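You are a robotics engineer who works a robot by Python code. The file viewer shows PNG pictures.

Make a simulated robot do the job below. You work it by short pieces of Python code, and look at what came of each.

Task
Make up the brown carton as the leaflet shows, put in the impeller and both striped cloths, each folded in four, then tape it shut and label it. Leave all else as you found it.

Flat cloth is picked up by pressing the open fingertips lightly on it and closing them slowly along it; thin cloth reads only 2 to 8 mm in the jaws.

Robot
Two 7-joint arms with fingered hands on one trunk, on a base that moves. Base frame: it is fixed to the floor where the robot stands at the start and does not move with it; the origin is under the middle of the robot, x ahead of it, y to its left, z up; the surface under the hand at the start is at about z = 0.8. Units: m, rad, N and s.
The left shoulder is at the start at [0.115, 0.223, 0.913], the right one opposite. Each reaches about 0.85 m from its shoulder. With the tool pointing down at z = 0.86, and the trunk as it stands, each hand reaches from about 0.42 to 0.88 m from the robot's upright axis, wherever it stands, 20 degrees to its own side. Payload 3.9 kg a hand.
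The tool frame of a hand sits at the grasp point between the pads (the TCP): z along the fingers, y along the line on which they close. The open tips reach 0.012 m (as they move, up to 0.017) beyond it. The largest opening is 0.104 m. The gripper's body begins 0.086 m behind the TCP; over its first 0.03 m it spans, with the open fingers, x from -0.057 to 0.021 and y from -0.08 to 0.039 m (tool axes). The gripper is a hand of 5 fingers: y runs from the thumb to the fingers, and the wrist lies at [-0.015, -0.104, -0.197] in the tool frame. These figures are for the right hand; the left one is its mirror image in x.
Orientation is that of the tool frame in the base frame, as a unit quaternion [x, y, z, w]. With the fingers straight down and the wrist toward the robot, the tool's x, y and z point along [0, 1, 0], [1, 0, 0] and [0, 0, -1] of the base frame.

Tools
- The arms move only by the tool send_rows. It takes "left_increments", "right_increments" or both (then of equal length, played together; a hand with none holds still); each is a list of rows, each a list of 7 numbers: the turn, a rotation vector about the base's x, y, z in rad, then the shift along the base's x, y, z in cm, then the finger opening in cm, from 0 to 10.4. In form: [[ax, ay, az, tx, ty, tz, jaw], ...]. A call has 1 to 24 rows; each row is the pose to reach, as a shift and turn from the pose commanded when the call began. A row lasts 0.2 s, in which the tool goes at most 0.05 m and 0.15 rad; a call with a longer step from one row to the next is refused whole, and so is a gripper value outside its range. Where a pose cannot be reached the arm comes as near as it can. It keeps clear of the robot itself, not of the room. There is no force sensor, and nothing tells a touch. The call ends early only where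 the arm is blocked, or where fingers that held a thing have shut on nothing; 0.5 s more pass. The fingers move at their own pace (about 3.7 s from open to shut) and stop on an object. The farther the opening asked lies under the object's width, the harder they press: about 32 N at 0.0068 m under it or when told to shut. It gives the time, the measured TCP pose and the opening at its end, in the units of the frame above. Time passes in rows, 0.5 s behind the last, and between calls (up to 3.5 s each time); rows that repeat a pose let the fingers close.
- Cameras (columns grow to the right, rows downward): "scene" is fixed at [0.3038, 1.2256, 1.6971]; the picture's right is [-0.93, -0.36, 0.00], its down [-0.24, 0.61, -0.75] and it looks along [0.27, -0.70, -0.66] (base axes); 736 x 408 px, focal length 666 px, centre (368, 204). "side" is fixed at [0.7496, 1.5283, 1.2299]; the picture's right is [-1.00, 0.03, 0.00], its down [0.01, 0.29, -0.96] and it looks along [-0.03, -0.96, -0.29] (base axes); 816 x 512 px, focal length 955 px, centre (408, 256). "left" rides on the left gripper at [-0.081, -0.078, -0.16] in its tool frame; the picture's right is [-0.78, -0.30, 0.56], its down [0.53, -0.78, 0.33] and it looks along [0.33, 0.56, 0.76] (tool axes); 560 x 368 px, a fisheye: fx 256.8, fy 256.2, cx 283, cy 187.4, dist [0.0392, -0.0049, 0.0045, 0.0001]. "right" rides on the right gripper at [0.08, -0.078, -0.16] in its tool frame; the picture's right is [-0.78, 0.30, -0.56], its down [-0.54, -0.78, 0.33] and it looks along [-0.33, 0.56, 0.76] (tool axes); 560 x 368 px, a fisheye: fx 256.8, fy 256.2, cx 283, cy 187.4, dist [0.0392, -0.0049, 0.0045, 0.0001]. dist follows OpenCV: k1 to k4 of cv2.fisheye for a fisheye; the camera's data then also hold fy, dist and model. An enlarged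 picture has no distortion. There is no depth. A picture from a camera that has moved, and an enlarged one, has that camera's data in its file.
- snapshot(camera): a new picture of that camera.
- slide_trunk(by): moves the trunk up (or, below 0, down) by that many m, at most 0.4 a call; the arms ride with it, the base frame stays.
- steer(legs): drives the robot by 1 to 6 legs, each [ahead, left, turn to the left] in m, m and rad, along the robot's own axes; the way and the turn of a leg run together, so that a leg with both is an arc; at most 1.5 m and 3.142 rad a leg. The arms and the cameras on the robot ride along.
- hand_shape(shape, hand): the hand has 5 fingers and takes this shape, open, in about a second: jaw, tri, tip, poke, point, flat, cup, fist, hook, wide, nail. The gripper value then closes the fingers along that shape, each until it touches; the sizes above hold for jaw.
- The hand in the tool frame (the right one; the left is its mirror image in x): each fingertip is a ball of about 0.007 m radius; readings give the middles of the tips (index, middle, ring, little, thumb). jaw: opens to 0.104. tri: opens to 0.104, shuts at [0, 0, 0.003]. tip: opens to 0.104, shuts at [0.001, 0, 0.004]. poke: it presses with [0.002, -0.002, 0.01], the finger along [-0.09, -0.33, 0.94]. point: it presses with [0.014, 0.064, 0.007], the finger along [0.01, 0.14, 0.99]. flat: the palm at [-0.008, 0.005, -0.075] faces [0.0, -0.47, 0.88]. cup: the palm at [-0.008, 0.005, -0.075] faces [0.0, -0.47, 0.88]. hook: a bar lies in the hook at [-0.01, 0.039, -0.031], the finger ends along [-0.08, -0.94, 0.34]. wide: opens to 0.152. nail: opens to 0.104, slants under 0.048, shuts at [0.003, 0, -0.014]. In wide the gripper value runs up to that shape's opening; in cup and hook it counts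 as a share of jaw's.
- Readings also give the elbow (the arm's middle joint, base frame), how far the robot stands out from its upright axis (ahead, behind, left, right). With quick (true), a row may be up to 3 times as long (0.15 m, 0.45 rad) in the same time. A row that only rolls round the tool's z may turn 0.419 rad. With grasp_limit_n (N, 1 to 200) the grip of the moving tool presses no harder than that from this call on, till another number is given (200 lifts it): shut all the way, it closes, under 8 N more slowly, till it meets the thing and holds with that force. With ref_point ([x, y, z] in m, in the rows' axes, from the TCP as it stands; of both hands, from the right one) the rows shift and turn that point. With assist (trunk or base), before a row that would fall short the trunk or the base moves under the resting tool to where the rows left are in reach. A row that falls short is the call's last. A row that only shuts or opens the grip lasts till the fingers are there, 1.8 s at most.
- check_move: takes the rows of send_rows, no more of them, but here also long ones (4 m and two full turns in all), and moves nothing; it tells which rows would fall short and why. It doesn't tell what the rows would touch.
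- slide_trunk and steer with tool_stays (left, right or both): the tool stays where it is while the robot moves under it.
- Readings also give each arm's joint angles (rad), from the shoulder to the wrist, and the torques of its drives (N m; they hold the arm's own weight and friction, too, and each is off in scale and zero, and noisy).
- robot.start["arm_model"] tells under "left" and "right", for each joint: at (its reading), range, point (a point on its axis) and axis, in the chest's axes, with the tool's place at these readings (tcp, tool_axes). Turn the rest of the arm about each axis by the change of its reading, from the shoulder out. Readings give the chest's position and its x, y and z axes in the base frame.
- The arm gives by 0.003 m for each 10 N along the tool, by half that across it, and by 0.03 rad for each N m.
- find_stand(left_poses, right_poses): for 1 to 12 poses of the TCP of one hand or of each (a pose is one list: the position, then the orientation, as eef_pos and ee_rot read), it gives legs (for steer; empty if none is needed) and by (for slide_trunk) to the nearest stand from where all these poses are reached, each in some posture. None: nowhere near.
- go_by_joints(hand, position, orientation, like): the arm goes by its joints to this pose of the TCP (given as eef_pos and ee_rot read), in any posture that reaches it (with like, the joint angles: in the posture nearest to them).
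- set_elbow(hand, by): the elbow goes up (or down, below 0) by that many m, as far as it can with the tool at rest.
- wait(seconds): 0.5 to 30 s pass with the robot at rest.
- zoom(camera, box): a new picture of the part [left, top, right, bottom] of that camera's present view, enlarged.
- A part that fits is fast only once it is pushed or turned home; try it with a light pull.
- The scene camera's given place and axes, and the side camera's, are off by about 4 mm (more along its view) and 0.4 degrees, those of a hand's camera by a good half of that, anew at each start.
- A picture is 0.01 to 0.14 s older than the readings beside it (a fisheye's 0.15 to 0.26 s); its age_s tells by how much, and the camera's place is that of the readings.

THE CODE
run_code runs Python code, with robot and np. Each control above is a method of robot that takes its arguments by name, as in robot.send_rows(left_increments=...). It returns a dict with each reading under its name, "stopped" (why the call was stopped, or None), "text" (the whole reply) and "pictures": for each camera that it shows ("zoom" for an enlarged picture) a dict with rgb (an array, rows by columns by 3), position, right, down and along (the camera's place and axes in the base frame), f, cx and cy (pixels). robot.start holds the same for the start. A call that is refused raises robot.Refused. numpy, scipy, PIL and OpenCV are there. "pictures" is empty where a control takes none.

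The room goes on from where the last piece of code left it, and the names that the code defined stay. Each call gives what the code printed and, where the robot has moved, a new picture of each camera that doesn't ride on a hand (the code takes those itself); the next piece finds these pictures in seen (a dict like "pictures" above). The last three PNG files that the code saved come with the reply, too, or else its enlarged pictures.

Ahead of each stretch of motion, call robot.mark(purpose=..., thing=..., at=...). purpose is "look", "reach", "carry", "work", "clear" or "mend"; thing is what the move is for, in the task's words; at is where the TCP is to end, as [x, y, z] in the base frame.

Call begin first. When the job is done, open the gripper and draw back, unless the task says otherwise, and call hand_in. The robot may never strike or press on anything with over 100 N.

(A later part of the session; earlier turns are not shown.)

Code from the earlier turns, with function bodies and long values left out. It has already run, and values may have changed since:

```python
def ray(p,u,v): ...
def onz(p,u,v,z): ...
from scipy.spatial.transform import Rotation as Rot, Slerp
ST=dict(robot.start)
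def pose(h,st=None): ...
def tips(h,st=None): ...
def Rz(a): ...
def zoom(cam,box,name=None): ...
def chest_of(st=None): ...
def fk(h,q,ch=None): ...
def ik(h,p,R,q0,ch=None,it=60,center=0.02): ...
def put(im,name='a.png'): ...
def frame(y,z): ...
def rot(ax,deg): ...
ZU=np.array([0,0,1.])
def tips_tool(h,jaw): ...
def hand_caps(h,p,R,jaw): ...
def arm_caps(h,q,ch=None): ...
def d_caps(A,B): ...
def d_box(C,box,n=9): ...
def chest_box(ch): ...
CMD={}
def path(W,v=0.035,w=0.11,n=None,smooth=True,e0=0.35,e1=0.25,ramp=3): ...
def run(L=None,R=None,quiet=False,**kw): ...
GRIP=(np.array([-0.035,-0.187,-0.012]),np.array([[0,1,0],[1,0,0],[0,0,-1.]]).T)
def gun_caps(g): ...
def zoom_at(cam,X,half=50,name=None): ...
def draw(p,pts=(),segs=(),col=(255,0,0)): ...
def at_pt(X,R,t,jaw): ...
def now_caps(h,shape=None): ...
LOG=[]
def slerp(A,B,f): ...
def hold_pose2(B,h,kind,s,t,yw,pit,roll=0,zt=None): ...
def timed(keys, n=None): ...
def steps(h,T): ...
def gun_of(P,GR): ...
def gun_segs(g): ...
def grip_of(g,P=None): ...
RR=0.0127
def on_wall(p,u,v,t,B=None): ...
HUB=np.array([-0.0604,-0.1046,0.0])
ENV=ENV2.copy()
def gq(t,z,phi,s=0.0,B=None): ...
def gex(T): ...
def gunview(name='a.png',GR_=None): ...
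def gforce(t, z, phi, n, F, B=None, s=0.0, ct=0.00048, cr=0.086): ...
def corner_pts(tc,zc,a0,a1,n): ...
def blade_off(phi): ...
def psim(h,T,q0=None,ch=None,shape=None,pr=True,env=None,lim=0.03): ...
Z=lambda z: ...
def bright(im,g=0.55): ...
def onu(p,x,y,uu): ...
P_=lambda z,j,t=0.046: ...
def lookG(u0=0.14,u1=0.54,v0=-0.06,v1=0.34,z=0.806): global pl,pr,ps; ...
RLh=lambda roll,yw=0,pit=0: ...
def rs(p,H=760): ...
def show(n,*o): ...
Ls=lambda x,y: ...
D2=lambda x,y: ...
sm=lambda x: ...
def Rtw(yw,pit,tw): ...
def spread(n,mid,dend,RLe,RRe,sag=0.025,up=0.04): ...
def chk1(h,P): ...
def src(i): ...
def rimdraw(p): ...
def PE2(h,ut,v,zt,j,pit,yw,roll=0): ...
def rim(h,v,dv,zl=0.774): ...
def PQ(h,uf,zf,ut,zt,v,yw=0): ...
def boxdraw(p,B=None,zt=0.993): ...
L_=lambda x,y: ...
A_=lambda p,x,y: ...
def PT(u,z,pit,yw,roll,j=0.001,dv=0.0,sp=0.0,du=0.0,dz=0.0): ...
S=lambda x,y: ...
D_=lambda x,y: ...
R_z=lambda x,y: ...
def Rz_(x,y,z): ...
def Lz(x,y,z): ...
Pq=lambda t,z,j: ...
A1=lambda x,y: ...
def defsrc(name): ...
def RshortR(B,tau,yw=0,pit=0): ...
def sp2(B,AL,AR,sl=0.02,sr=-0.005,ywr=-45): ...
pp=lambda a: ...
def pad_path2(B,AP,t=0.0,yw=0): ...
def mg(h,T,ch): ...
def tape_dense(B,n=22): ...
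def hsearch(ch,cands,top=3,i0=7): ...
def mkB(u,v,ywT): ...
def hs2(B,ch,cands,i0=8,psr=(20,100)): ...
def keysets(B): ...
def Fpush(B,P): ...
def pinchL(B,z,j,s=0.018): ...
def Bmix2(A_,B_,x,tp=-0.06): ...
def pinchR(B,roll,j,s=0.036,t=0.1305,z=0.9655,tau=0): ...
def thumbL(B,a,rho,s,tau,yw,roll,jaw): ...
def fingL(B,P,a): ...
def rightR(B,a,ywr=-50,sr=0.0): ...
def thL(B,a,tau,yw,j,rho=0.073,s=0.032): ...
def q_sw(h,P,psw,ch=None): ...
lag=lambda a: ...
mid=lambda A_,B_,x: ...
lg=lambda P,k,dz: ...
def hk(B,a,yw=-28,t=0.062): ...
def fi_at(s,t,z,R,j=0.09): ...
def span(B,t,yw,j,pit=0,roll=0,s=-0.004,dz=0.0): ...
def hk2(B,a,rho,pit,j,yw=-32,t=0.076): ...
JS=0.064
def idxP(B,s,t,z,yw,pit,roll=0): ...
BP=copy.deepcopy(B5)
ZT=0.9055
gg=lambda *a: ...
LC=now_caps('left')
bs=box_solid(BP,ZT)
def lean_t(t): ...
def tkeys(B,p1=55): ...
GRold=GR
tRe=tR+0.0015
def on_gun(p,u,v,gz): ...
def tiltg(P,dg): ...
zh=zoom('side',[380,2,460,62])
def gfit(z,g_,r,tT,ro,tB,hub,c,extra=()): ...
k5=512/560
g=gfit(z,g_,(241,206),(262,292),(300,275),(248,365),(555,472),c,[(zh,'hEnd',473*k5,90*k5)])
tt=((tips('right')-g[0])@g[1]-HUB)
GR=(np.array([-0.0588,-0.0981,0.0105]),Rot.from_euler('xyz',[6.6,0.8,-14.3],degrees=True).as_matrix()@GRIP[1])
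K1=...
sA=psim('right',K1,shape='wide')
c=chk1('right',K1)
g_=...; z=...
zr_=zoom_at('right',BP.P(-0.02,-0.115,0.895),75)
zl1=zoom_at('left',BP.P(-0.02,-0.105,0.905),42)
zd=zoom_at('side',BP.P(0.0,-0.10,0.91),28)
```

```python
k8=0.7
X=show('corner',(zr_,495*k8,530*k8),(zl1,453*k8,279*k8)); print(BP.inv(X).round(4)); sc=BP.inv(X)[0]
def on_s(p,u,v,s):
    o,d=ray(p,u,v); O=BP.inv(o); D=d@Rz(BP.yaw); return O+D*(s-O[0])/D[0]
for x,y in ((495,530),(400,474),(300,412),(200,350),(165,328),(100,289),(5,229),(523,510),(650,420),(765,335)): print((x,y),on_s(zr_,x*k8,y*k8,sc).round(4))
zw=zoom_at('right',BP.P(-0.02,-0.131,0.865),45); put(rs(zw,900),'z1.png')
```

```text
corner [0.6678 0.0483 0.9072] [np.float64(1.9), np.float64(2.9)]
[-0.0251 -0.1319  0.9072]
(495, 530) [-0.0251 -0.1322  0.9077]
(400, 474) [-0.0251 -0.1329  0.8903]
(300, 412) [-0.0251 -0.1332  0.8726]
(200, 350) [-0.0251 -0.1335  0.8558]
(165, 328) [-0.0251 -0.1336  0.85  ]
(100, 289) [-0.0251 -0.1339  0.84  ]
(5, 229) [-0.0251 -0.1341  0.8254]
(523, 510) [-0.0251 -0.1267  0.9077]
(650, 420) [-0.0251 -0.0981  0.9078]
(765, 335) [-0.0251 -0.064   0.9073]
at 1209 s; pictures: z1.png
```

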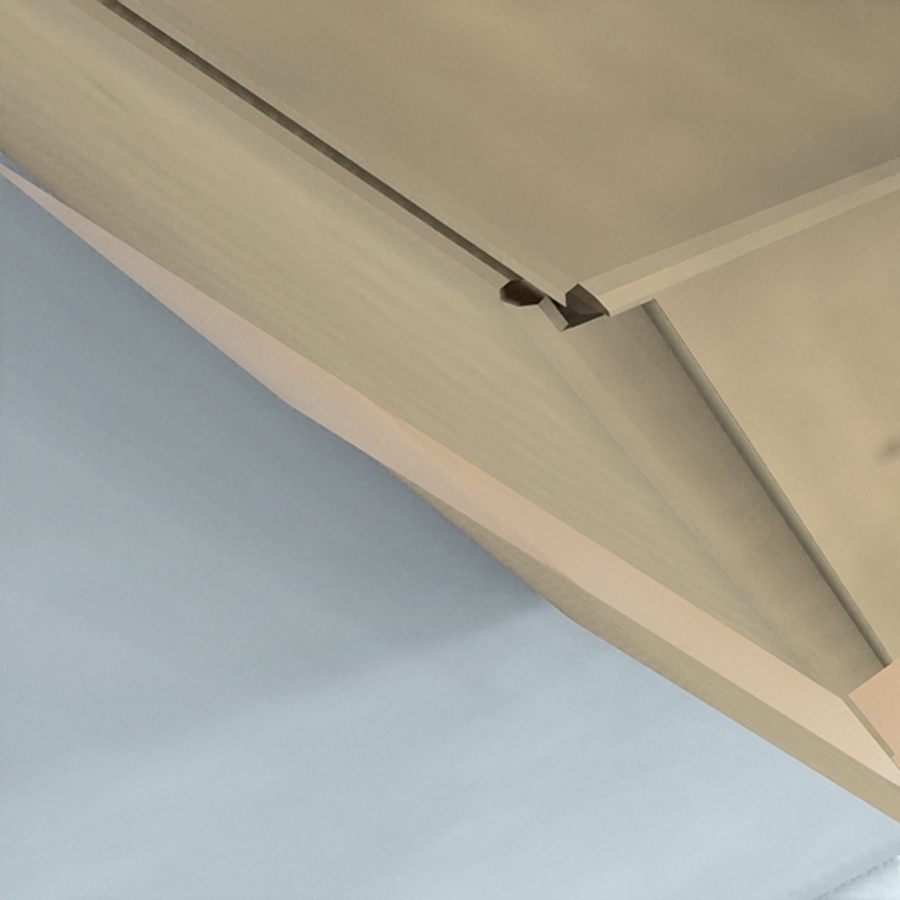

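```python
K_,TD=tkeys(BP); i1=[i for i,k in enumerate(K_) if k[0]>-0.05][0]
TDd=path([CMD['right']]+TD[i1:],n=34,smooth=False); sT=psim('right',TDd,shape='wide')
RCs=[hand_caps('right',P[0],P[1],0.104)+arm_caps('right',a[0],chest_of())+e for P,a,e in zip(TDd,sT,gex(TDd))]
RCn=now_caps('right',0.104)+gun_caps(gun_of(pose('right'),GR)); cl=CMD['left']
for pit,t,yw,roll in ((55,0.05,-111,-22),(55,0.05,-112,-14),(50,0.06,-112,-20)):
    PHa=hold_pose2(BP,'left','jaw',0.069,t,yw,pit,roll,ZT); PHc=hold_pose2(BP,'left','jaw',0.069,t,yw,pit-4,roll,ZT)
    Lk=[(0,cl),(3,(cl[0]+Z(0.03)+BP.T*0.003,cl[1],JS)),(8,(BP.P(0.02,0.10,0.975),slerp(cl[1],PHc[1],0.3),0.04)),(14,(BP.P(0.06,0.088,0.96),slerp(cl[1],PHc[1],0.74),0.008)),(19,(PHc[0]+Z(0.018),PHc[1],0.0)),(21,PHc)]
    L9=timed(Lk); sL=psim('left',L9,env=ENV)
    print(' to right',min(d_caps(a[1],RCn) for a in sL[3:]).round(3),'box',[round(float(d_box(a[1],bs)),3) for a in sL[2::2]],steps('left',L9))
    q=ik('left',PHa[0],PHa[1],sL[-1][0])[0]; C=hand_caps('left',*PHa)+arm_caps('left',q,chest_of())
    print(' pass',[round(float(d_caps(C,R_)),3) for R_ in RCs[::3]],'body-box %.3f'%d_box(C[10:],bs),BP.inv(PHa[0]+tips_tool('left',0.0)@PHa[1].T).round(3).tolist())
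```

```text
right n 34 ikerr 0.0000 margin 0.28 (J4 row 17) elbow z min 0.925 q [ 0.56  0.33 -1.03  2.15  0.61 -0.85 -1.82] {}
left n 21 ikerr 0.0000 margin 0.29 (J6 row 2) elbow z min 0.970 q [ 0.66  0.53 -0.66  1.26  2.29 -0.9  -1.16] {}
 to right 0.054 box [0.018, 0.037, 0.052, 0.052, 0.047, 0.041, 0.035, 0.027, 0.018, 0.0] (np.float64(0.012), np.float64(0.112))
 pass [0.083, 0.059, 0.036, 0.031, 0.045, 0.057, 0.037, 0.034, 0.038, 0.044, 0.039, 0.032] body-box 0.049 [[0.065, 0.042, 0.927], [0.079, 0.036, 0.92], [0.095, 0.033, 0.917], [0.114, 0.035, 0.919], [0.069, 0.05, 0.914]]
left n 21 ikerr 0.0000 margin 0.29 (J6 row 2) elbow z min 0.975 q [ 0.67  0.55 -0.7   1.29  2.32 -0.88 -1.3 ] {}
 to right 0.053 box [0.018, 0.037, 0.051, 0.052, 0.046, 0.04, 0.034, 0.027, 0.018, 0.0] (np.float64(0.012), np.float64(0.115))
 pass [0.083, 0.058, 0.035, 0.029, 0.045, 0.058, 0.036, 0.03, 0.034, 0.042, 0.038, 0.03] body-box 0.049 [[0.063, 0.042, 0.926], [0.078, 0.036, 0.922], [0.094, 0.033, 0.921], [0.113, 0.034, 0.926], [0.069, 0.05, 0.914]]
left n 21 ikerr 0.0000 margin 0.29 (J6 row 2) elbow z min 0.983 q [ 0.71  0.57 -0.71  1.29  2.23 -0.93 -1.11] {}
 to right 0.053 box [0.018, 0.037, 0.052, 0.053, 0.047, 0.041, 0.035, 0.028, 0.018, 0.0] (np.float64(0.012), np.float64(0.111))
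 pass [0.091, 0.066, 0.04, 0.029, 0.04, 0.059, 0.04, 0.041, 0.046, 0.052, 0.047, 0.038] body-box 0.060 [[0.063, 0.051, 0.926], [0.078, 0.045, 0.92], [0.094, 0.041, 0.918], [0.113, 0.042, 0.921], [0.069, 0.06, 0.914]]
at 1209 s; pictures: none, as the robot has not moved
```

```python
PHc=hold_pose2(BP,'left','jaw',0.069,0.06,-112,48,-20,ZT)
Lk=[(0,cl),(2,cl),(5,(cl[0]+Z(0.03)+BP.T*0.003,cl[1],JS)),(10,(BP.P(0.02,0.10,0.975),slerp(cl[1],PHc[1],0.3),0.04)),(16,(BP.P(0.06,0.09,0.96),slerp(cl[1],PHc[1],0.74),0.005)),(21,(PHc[0]+Z(0.014),PHc[1],0.0))]
L9=timed(Lk); t_=-0.051
R9=timed([(0,CMD['right']),(2,gforce(t_,ZT+RR,lean_t(t_),(0,1),9.5))],len(L9))
c=chk1('left',L9); print(c)
robot.mark(purpose='work',thing='brown carton',at=PHc[0].tolist())
if 'every' in c:
    try: run(L9,R9)
    except RuntimeError as e: print('stop',e)
    tq0=np.array(LOG[-1]['left_joint torques']); print(tq0,BP.inv(tips('left')).round(3).tolist())
    zd=zoom('side',[345,90,565,290]); z,g_=gunview(); print(BP.inv(g_[0]).round(4)); put(rs(zd,700),'z1.png')
```

```text
every row is in reach
left p [0.6613 0.1157 0.936 ] err mm [-0.7 -0.1  1. ] deg [-0.2  0.1  0.1] w 0.0 q [0.7, 0.6, -0.716, 1.347, 2.278, -0.881, -1.108]
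right p [ 0.6475 -0.0309  1.0289] err mm [0.4 1.6 3.8] deg [0.6 0.  0.2] w 0.0956 q [0.628, 0.559, -0.438, 1.684, 1.819, -1.011, -2.552]
[14.21  2.6   6.03  4.59  0.83  0.15  0.07] [[0.061, 0.053, 0.938], [0.078, 0.049, 0.931], [0.092, 0.043, 0.929], [0.113, 0.044, 0.934], [0.07, 0.057, 0.934]]
[ 0.0014 -0.0503  0.9159]
at 1214 s; pictures: scene, side, a.png, z1.png
```

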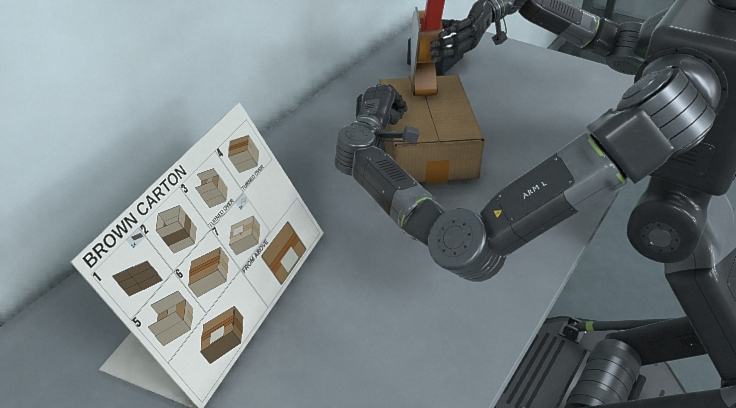

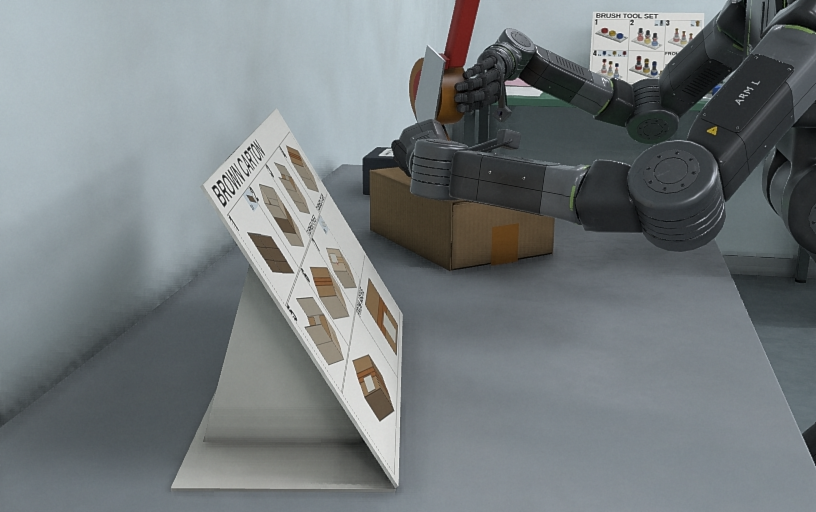

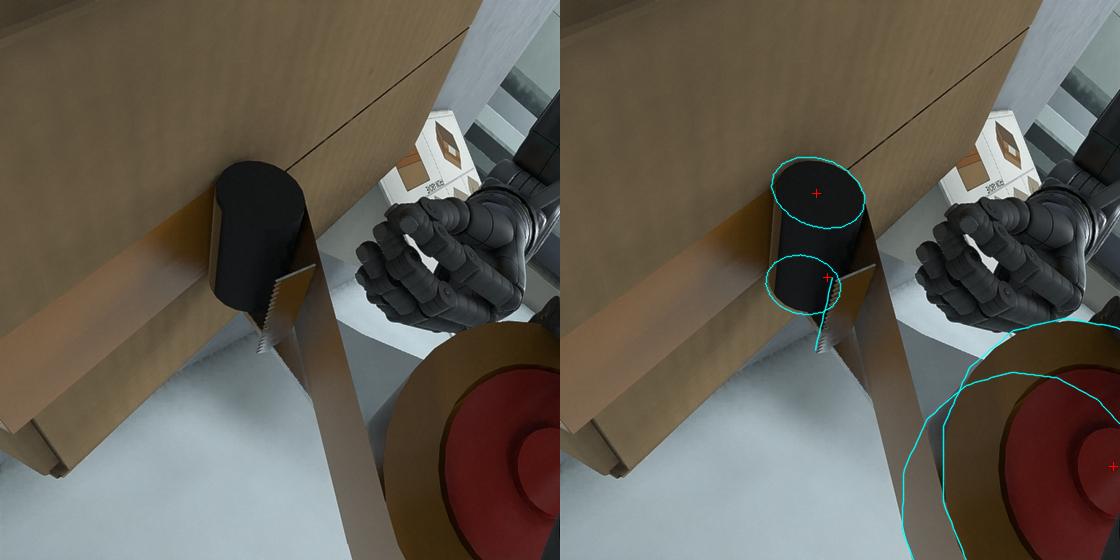

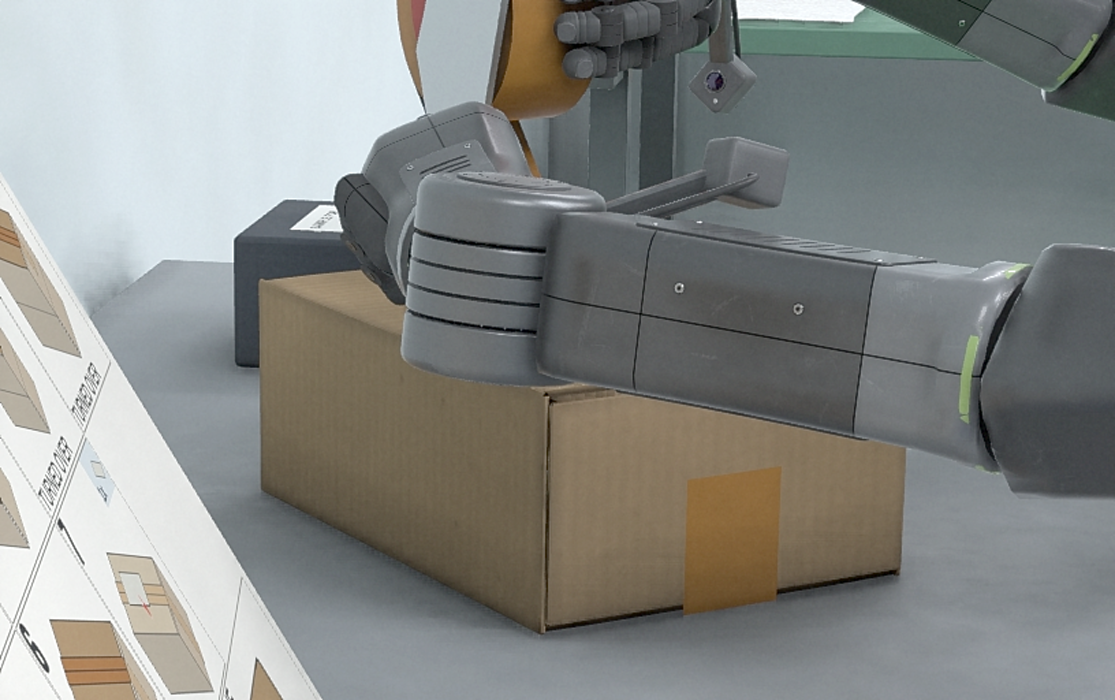

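```python
def force(h,tq,tq0):
    q=np.array(ST[h+'_joint angles']); p,R_,pts,axs=fk(h,q); J=np.array([np.cross(axs[i],p-pts[i]) for i in range(7)])
    F=np.linalg.lstsq(J,-(np.array(tq)-tq0),rcond=None)[0]; return (F@Rz(BP.yaw)).round(1)
tl=np.array(ST['left_fingertips']); Rh_=Rz(-112)@rot(BP.S,-16)@rot(BP.T,-48)@frame(BP.S,-ZU)
P1=at_pt(BP.P(0.074,0.05,ZT+0.007),Rh_,tl[1],0.0); print(BP.inv(P1[0]+tl@Rh_.T).round(3).tolist())
q=ik('left',P1[0],P1[1],np.array(ST['left_joint angles']))[0]; C=hand_caps('left',*P1)+arm_caps('left',q,chest_of()); print([round(float(d_caps(C,R_)),3) for R_ in RCs[::2]])
L10=timed([(0,CMD['left']),(3,P1),(6,(P1[0]-Z(0.018),Rh_,0.0))])
try: run(L10,None)
except RuntimeError as e: print('stop',e)
print(force('left',LOG[-1]['left_joint torques'],tq0),BP.inv(tips('left')).round(3).tolist())
z,g_=gunview(); print(BP.inv(g_[0]).round(4))
zb=zoom('scene',[340,40,500,190]); zl1=zoom_at('left',BP.P(0,0.02,0.905),110); put(np.hstack([rs(zl1,700),rs(zb,700)[:,200:1100]]),'z1.png')
```

```text
[[0.057, 0.054, 0.918], [0.074, 0.05, 0.912], [0.088, 0.044, 0.912], [0.109, 0.045, 0.917], [0.066, 0.058, 0.915]]
[0.089, 0.074, 0.053, 0.036, 0.024, 0.024, 0.035, 0.048, 0.045, 0.033, 0.032, 0.035, 0.038, 0.043, 0.048, 0.039, 0.031]
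left p [0.6553 0.1165 0.9141] err mm [-1.5  2.  15.6] deg [-1.2 -1.1  0. ] w 0.0 q [0.649, 0.579, -0.698, 1.326, 2.292, -0.885, -1.264]
right p [ 0.6452 -0.0299  1.0292] err mm [-1.9  2.6  4.1] deg [ 0.3 -0.2  0.3] w 0.0984 q [0.628, 0.557, -0.438, 1.682, 1.817, -1.011, -2.553]
[-1.9  7.4 25. ] [[0.056, 0.054, 0.917], [0.072, 0.05, 0.913], [0.088, 0.045, 0.912], [0.108, 0.051, 0.913], [0.065, 0.06, 0.913]]
[-0.     -0.0491  0.9161]
at 1215 s; pictures: scene, side, a.png, z1.png
```

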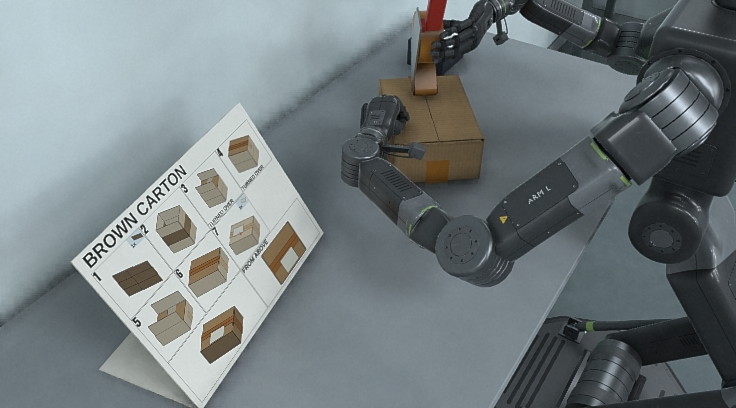

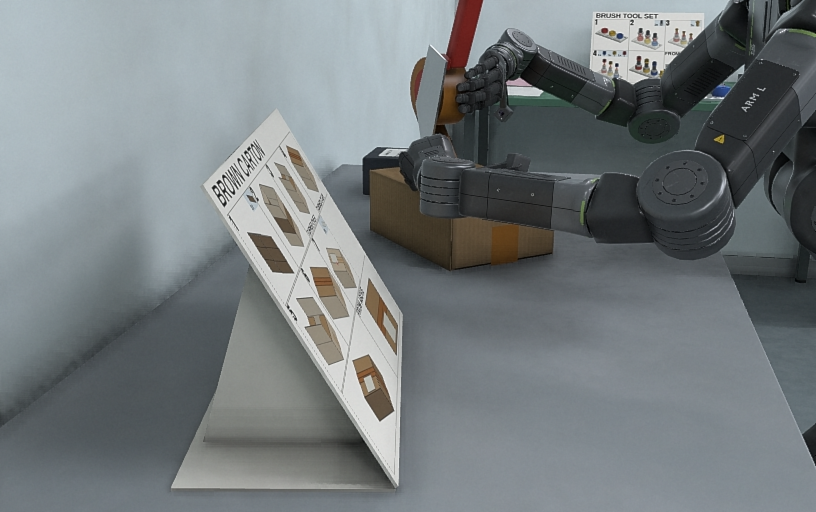

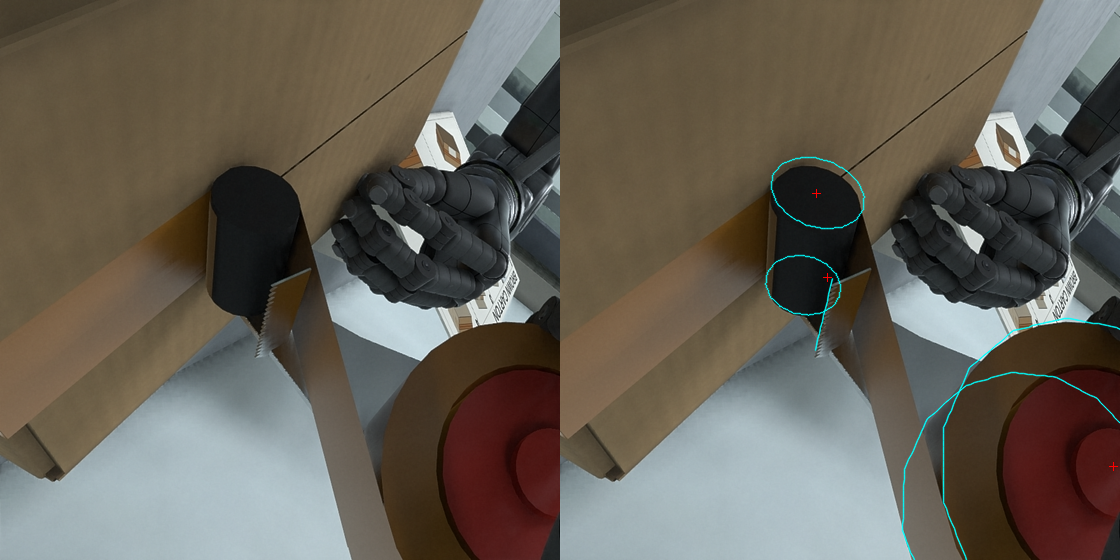

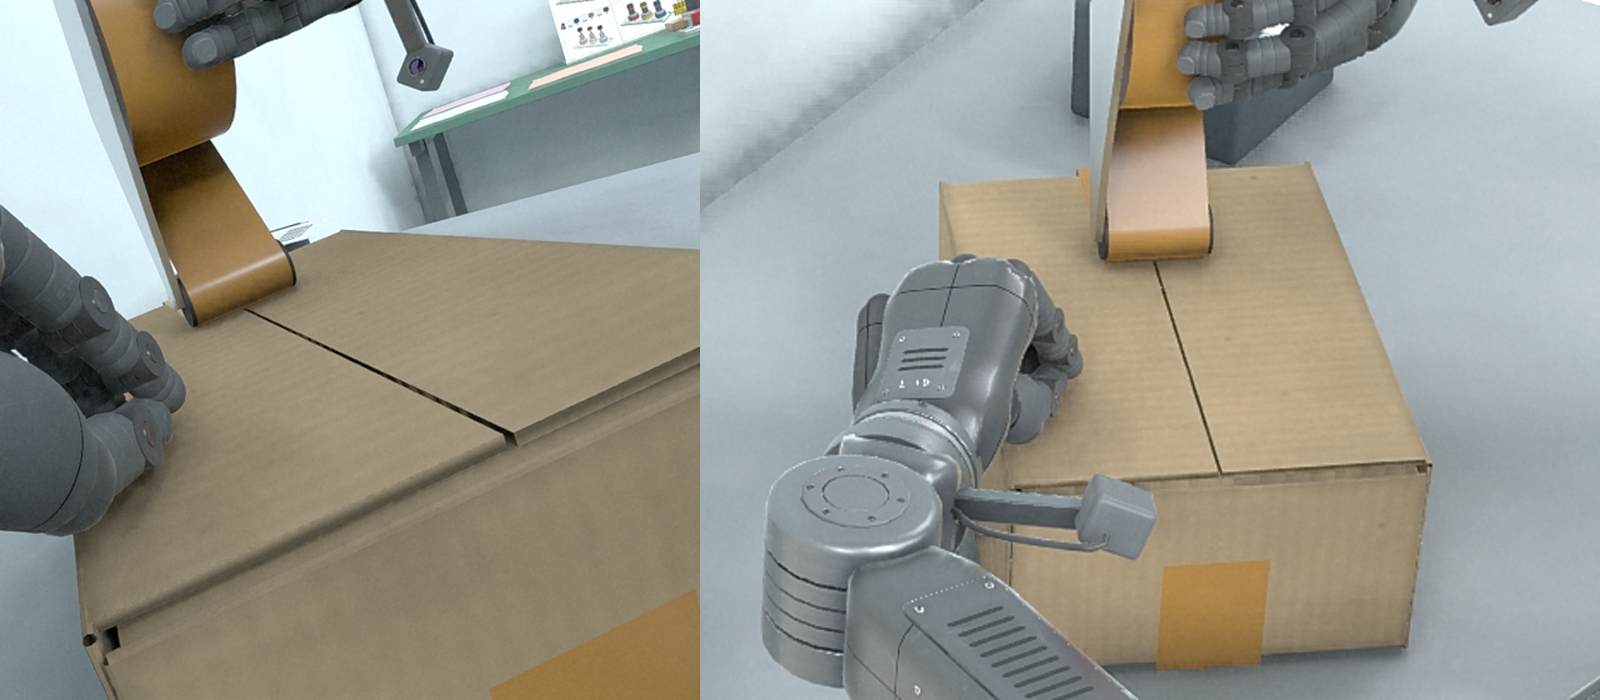

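```python
print('left cam',BP.inv(np.array(zl1['position'])).round(4))
LC=now_caps('left')
def plate(P):
    o,Rg=gun_of(P,GR); return (o+Rg@np.array([-0.04,-0.09,-0.0305]),Rg,np.array([0.04,0.092,0.002]))
tW=0.1315
K2=[gforce(t_,ZT+RR,lean_t(t_),(0,1),8.0) for t_ in np.arange(-0.04,0.1215,0.0124)]
K3=[gq(0.137,ZT+RR-0.006,52),gq(0.147,ZT+RR-0.008,53),gq(0.151,ZT-0.004,54),gq(0.149,ZT-0.012,55),gforce(tW+RR,ZT-0.015,55,(1,0),3),gforce(tW+RR,ZT-0.017,55,(1,0),6)]
K4=[gforce(tW+RR,z_,55,(1,0),6.2) for z_ in (ZT-0.026,ZT-0.036,ZT-0.046,ZT-0.055)]
K5=[gforce(tW+max(RR,-blade_off(ph)),ZT-0.055,ph,(1,0),4.0) for ph in (52,48,44,40,36)]
TT_=K2+K3+K4+K5; sT=psim('right',TT_,shape='wide')
print([round(float(d_box(LC,plate(P))),3) for P in TT_]); print([round(float(d_caps(a[1]+e,LC)),3) for a,e in zip(sT,gex(TT_))])
print('table',min(min(c[0][2],c[1][2])-c[2] for a,e in zip(sT,gex(TT_)) for c in a[1]+e).round(3),'chest',min(d_box(a[1][:16]+a[1][19:],chest_box(chest_of())) for a in sT).round(3),'hand-box',min(d_box(a[1],bs) for a in sT).round(3))
print(chk1('right',TT_[:24]),chk1('right',TT_[1::2]),steps('right',TT_))
for x,y in ((245,310),(508,435)): print(BP.inv(onz(zl1,x*0.8,y*0.8,ZT)).round(4))
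for x,y in ((1157,264),(1220,472),(1429,466),(1014,488)): print(BP.inv(onz(zb,(x-700+200)*408/700,y*408/700,ZT)).round(4))
```

```text
left cam [0.0688 0.2434 0.9789]
right n 29 ikerr 0.0000 margin 0.29 (J4 row 15) elbow z min 0.928 q [ 0.57  0.45 -0.98  2.1   0.83 -0.71 -1.93] {}
[0.076, 0.064, 0.053, 0.044, 0.035, 0.027, 0.02, 0.017, 0.017, 0.018, 0.021, 0.025, 0.029, 0.034, 0.025, 0.022, 0.021, 0.021, 0.021, 0.021, 0.021, 0.021, 0.021, 0.021, 0.021, 0.021, 0.021, 0.021, 0.022]
[0.085, 0.073, 0.062, 0.051, 0.042, 0.033, 0.026, 0.023, 0.023, 0.026, 0.033, 0.04, 0.046, 0.052, 0.046, 0.039, 0.034, 0.032, 0.034, 0.034, 0.033, 0.033, 0.034, 0.035, 0.037, 0.04, 0.043, 0.047, 0.052]
table 0.837 chest 0.106 hand-box 0.054
every row is in reach every row is in reach (np.float64(0.021), np.float64(0.079))
[ 0.0011 -0.0403  0.9055]
[0.0012 0.1302 0.9055]
[ 0.0011 -0.0415  0.9055]
[0.0025 0.1286 0.9055]
[-0.089   0.134   0.9055]
[0.0932 0.1306 0.9055]
at 1215 s; pictures: scene, side
```

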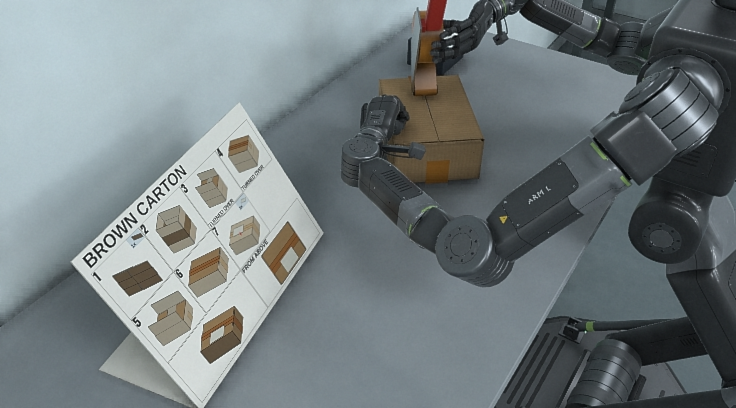

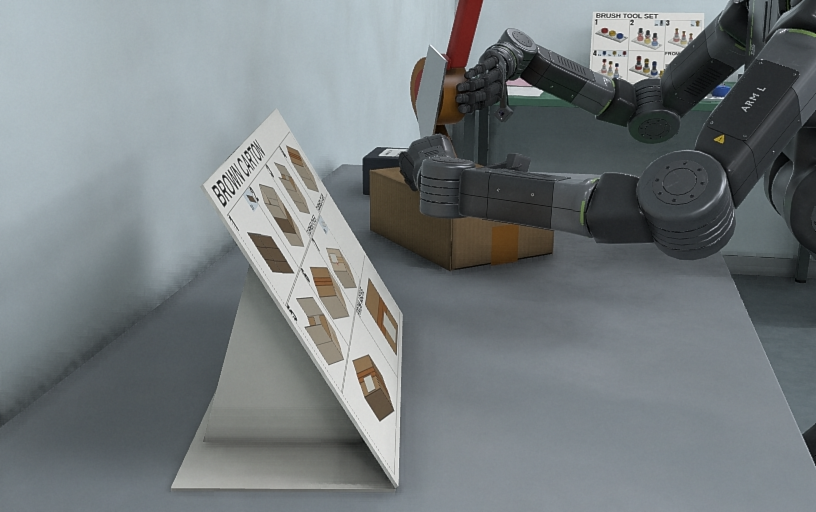

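```python
K2=[gforce(t_,ZT+RR,lean_t(t_),(0,1),8.2,s=0.0005) for t_ in np.arange(-0.04,0.1255,0.0126)]
robot.mark(purpose='work',thing='tape',at=K2[-1][0].tolist())
try: run(None,K2)
except RuntimeError as e: print('stop',e)
z,g_=gunview(); print(BP.inv(g_[0]).round(4),LOG[-1]['right_joint torques'])
zb=zoom('scene',[340,40,500,190]); zl1=zoom_at('left',BP.P(0,0.10,0.895),110); put(np.hstack([rs(zl1,700),rs(zb,700)[:,200:1100]]),'z1.png')
```

```text
left p [0.6554 0.1166 0.914 ] err mm [-1.4  2.1 15.5] deg [-1.3 -1.   0.1] w 0.0 q [0.651, 0.579, -0.698, 1.326, 2.292, -0.885, -1.26]
right p [0.5418 0.1738 1.0248] err mm [-1.6  2.7  3.4] deg [-0.6 -0.8  0.2] w 0.0984 q [0.635, 0.318, -0.887, 2.218, 0.724, -1.063, -1.901]
[0.0012 0.1285 0.9157] [8.27, -1.28, 3.02, 2.94, 0.64, 0.48, 0.54]
at 1219 s; pictures: scene, side, a.png, z1.png
```

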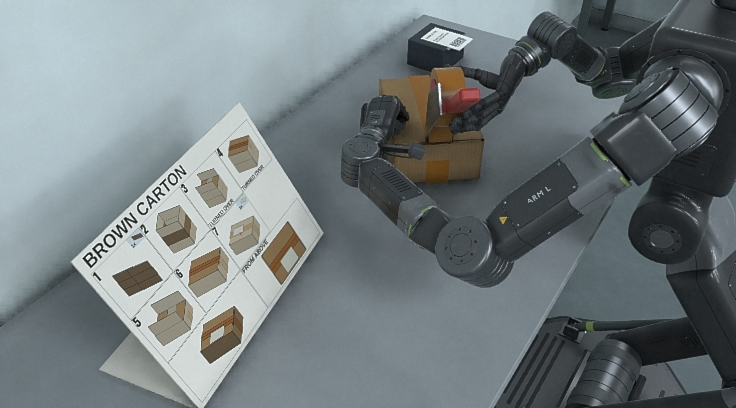

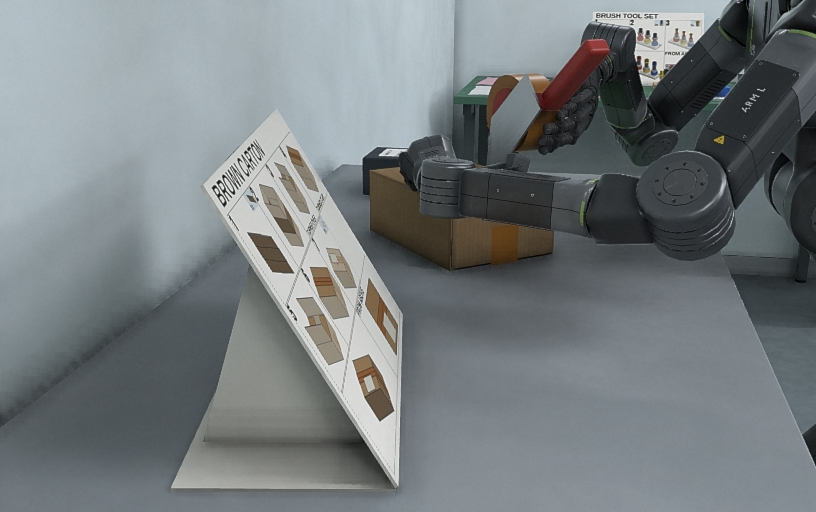

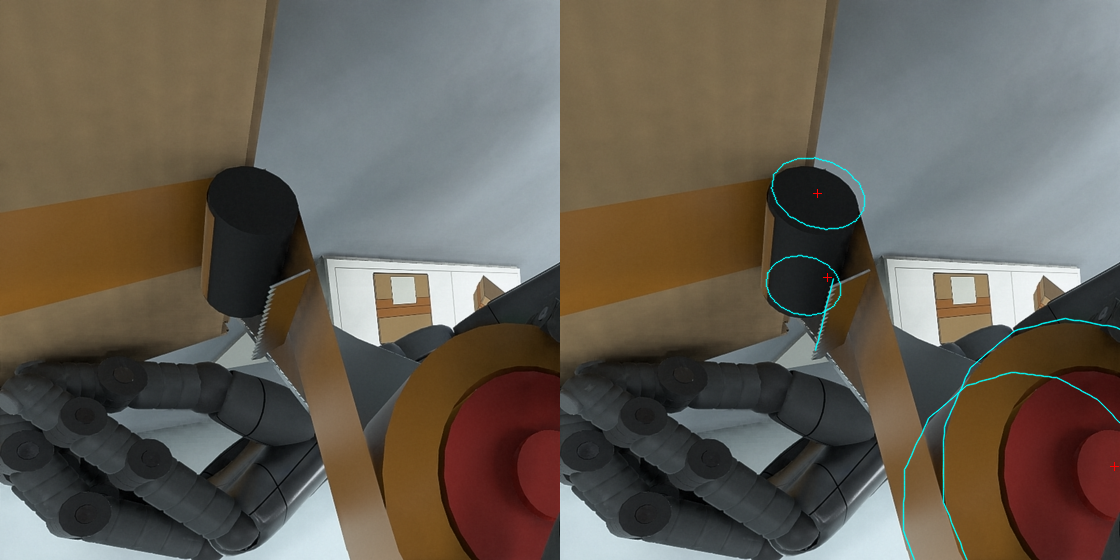

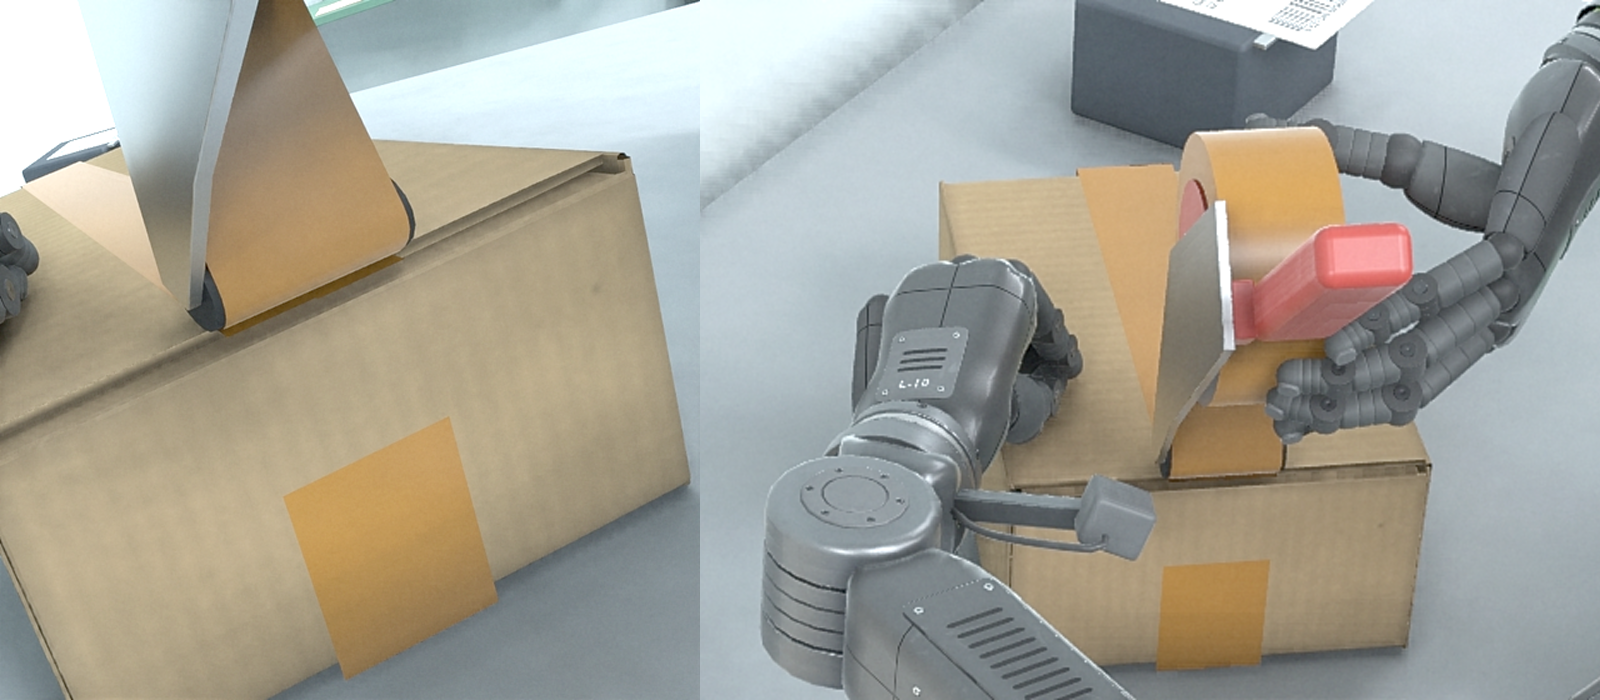

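```python
SB=lambda x,y:(zb,(x-700+200)*408/700,y*408/700); LL=lambda x,y:(zl1,x*0.8,y*0.8)
for a,b_ in (((283,496),(1165,567)),((448,417),(1269,560)),((345,678),(1157,670)),((497,601),(1261,665)),((690,481),(1408,645))):
    X=show('p',LL(*a),SB(*b_)); print('   ',BP.inv(X).round(4))
for a in ((345,678),(497,601),(690,481)): print(BP.inv(onz(*LL(*a),0.8005)).round(4))
c=np.array([(445,470),(450,430),(468,398),(494,378),(523,371),(552,371),(451,511),(463,540),(474,555)],float)
g=gfit(z,g_,(252,200),(271,286),(310,270),(254,358),(556,474),c)
```

```text
p [0.5356 0.288  0.8627] [np.float64(3.2), np.float64(1.3)]
    [0.025  0.1372 0.8627]
p [0.4995 0.2599 0.8638] [np.float64(2.4), np.float64(0.9)]
    [-0.0207  0.1385  0.8638]
p [0.537  0.2851 0.801 ] [np.float64(3.8), np.float64(1.6)]
    [0.0242 0.134  0.801 ]
p [0.5    0.2553 0.8006] [np.float64(3.1), np.float64(1.3)]
    [-0.0233  0.1345  0.8006]
p [0.4488 0.2109 0.8045] [np.float64(1.0), np.float64(0.4)]
    [-0.0911  0.1328  0.8045]
[0.0228 0.1336 0.8005]
[-0.0243  0.1339  0.8005]
[-0.0951  0.13    0.8005]
gun res 2.1 0.54
roller [0.0009 0.1273 0.9183] lean 48.3 tilt(handle to far) -1.1 yaw 1.9
at 1219 s; pictures: none, as the robot has not moved
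```

```python
tW=0.1335
K3=[gforce(0.130,ZT+RR,51,(0,1),7),gq(0.139,ZT+RR-0.006,52.5),gq(0.148,ZT+RR-0.008,54),gq(0.152,ZT-0.004,55),gq(0.150,ZT-0.012,55),gforce(tW+RR,ZT-0.015,55,(1,0),3),gforce(tW+RR,ZT-0.017,55,(1,0),6),gforce(tW+RR,ZT-0.024,55,(1,0),6.3)]
print(np.array([BP.inv(gun_of(P,GR)[0])[1:] for P in [CMD['right']]+K3]).round(4).tolist(),steps('right',K3))
c=chk1('right',K3); print(c)
if 'every' in c:
    try: run(None,K3)
    except RuntimeError as e: print('stop',e)
    z,g_=gunview(); print(BP.inv(g_[0]).round(4),LOG[-1]['right_joint torques'])
    zb=zoom('scene',[340,40,500,190]); zl1=zoom_at('left',BP.P(0,0.12,0.885),110); put(np.hstack([rs(zl1,700),rs(zb,700)[:,200:1100]]),'z1.png')
```

```text
[[0.127, 0.9117], [0.1329, 0.9122], [0.139, 0.9122], [0.148, 0.9102], [0.152, 0.9015], [0.15, 0.8935], [0.1417, 0.8904], [0.1371, 0.8899], [0.1367, 0.883]] (np.float64(0.012), np.float64(0.052))
every row is in reach
left p [0.6554 0.1167 0.914 ] err mm [-1.4  2.2 15.5] deg [-1.3 -1.   0.1] w 0.0 q [0.651, 0.578, -0.698, 1.326, 2.292, -0.883, -1.26]
right p [0.526  0.2032 0.9857] err mm [-3.2  5.6  1.2] deg [0.9 0.7 0.4] w 0.0964 q [0.609, 0.269, -1.045, 2.204, 0.492, -1.103, -1.899]
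[-0.0003  0.1452  0.8832] [11.5, -0.25, 7.05, 4.34, -1.77, 0.97, -0.26]
at 1221 s; pictures: scene, side, a.png, z1.png
```

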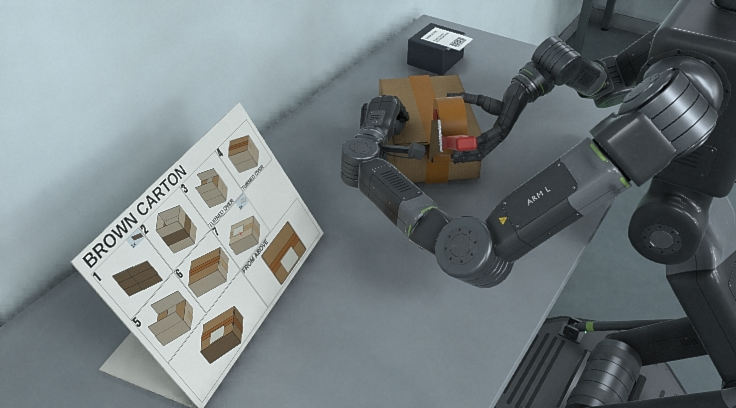

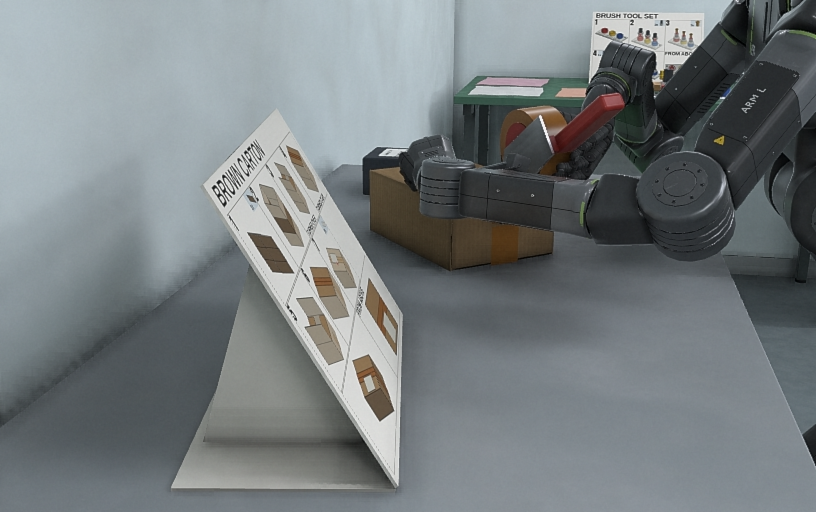

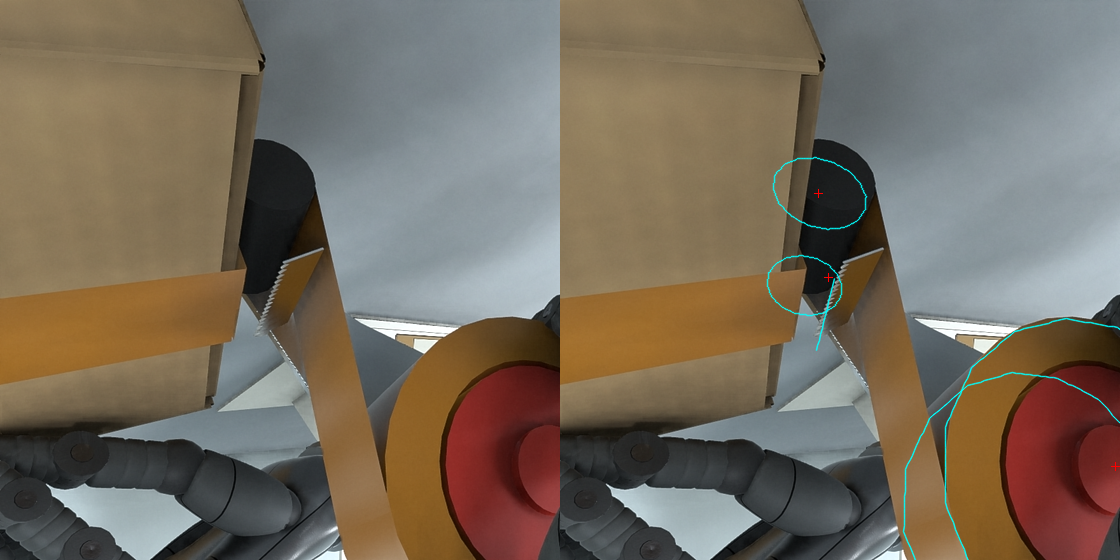

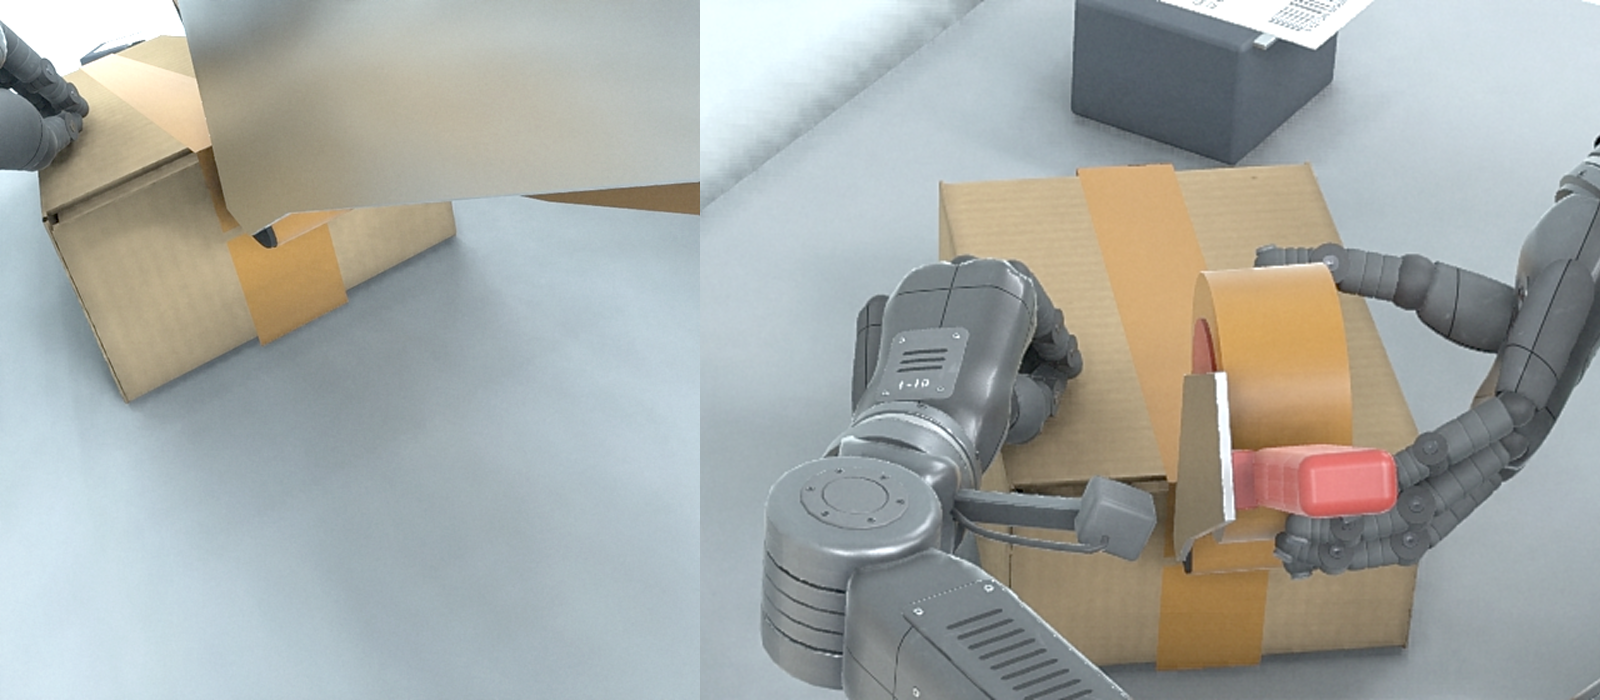

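```python
K4=[gforce(tW+RR,z_,55,(1,0),6.2,s=s_) for z_,s_ in ((ZT-0.033,0.001),(ZT-0.042,0.002),(ZT-0.050,0.003),(ZT-0.055,0.003))]
try: run(None,K4)
except RuntimeError as e: print('stop',e)
z,g_=gunview(); print(BP.inv(g_[0]).round(4),LOG[-1]['right_joint torques'])
zb=zoom('scene',[380,110,500,200]); zl1=zoom_at('left',BP.P(0.02,0.135,0.865),60); put(np.hstack([rs(zl1,700),rs(zb,700)[:,200:1100]]),'z1.png')
```

```text
left p [0.6558 0.1162 0.914 ] err mm [-1.   1.7 15.5] deg [-1.3 -1.  -0. ] w 0.0 q [0.651, 0.576, -0.698, 1.325, 2.292, -0.883, -1.264]
right p [0.5283 0.2044 0.9545] err mm [-3.6  5.4  1. ] deg [1.  0.7 0.6] w 0.098 q [0.55, 0.288, -1.066, 2.15, 0.464, -1.007, -1.944]
[0.0024 0.1455 0.8518] [11.76, 0.28, 6.98, 4.19, -1.99, 0.83, -0.26]
at 1222 s; pictures: scene, side, a.png, z1.png
```

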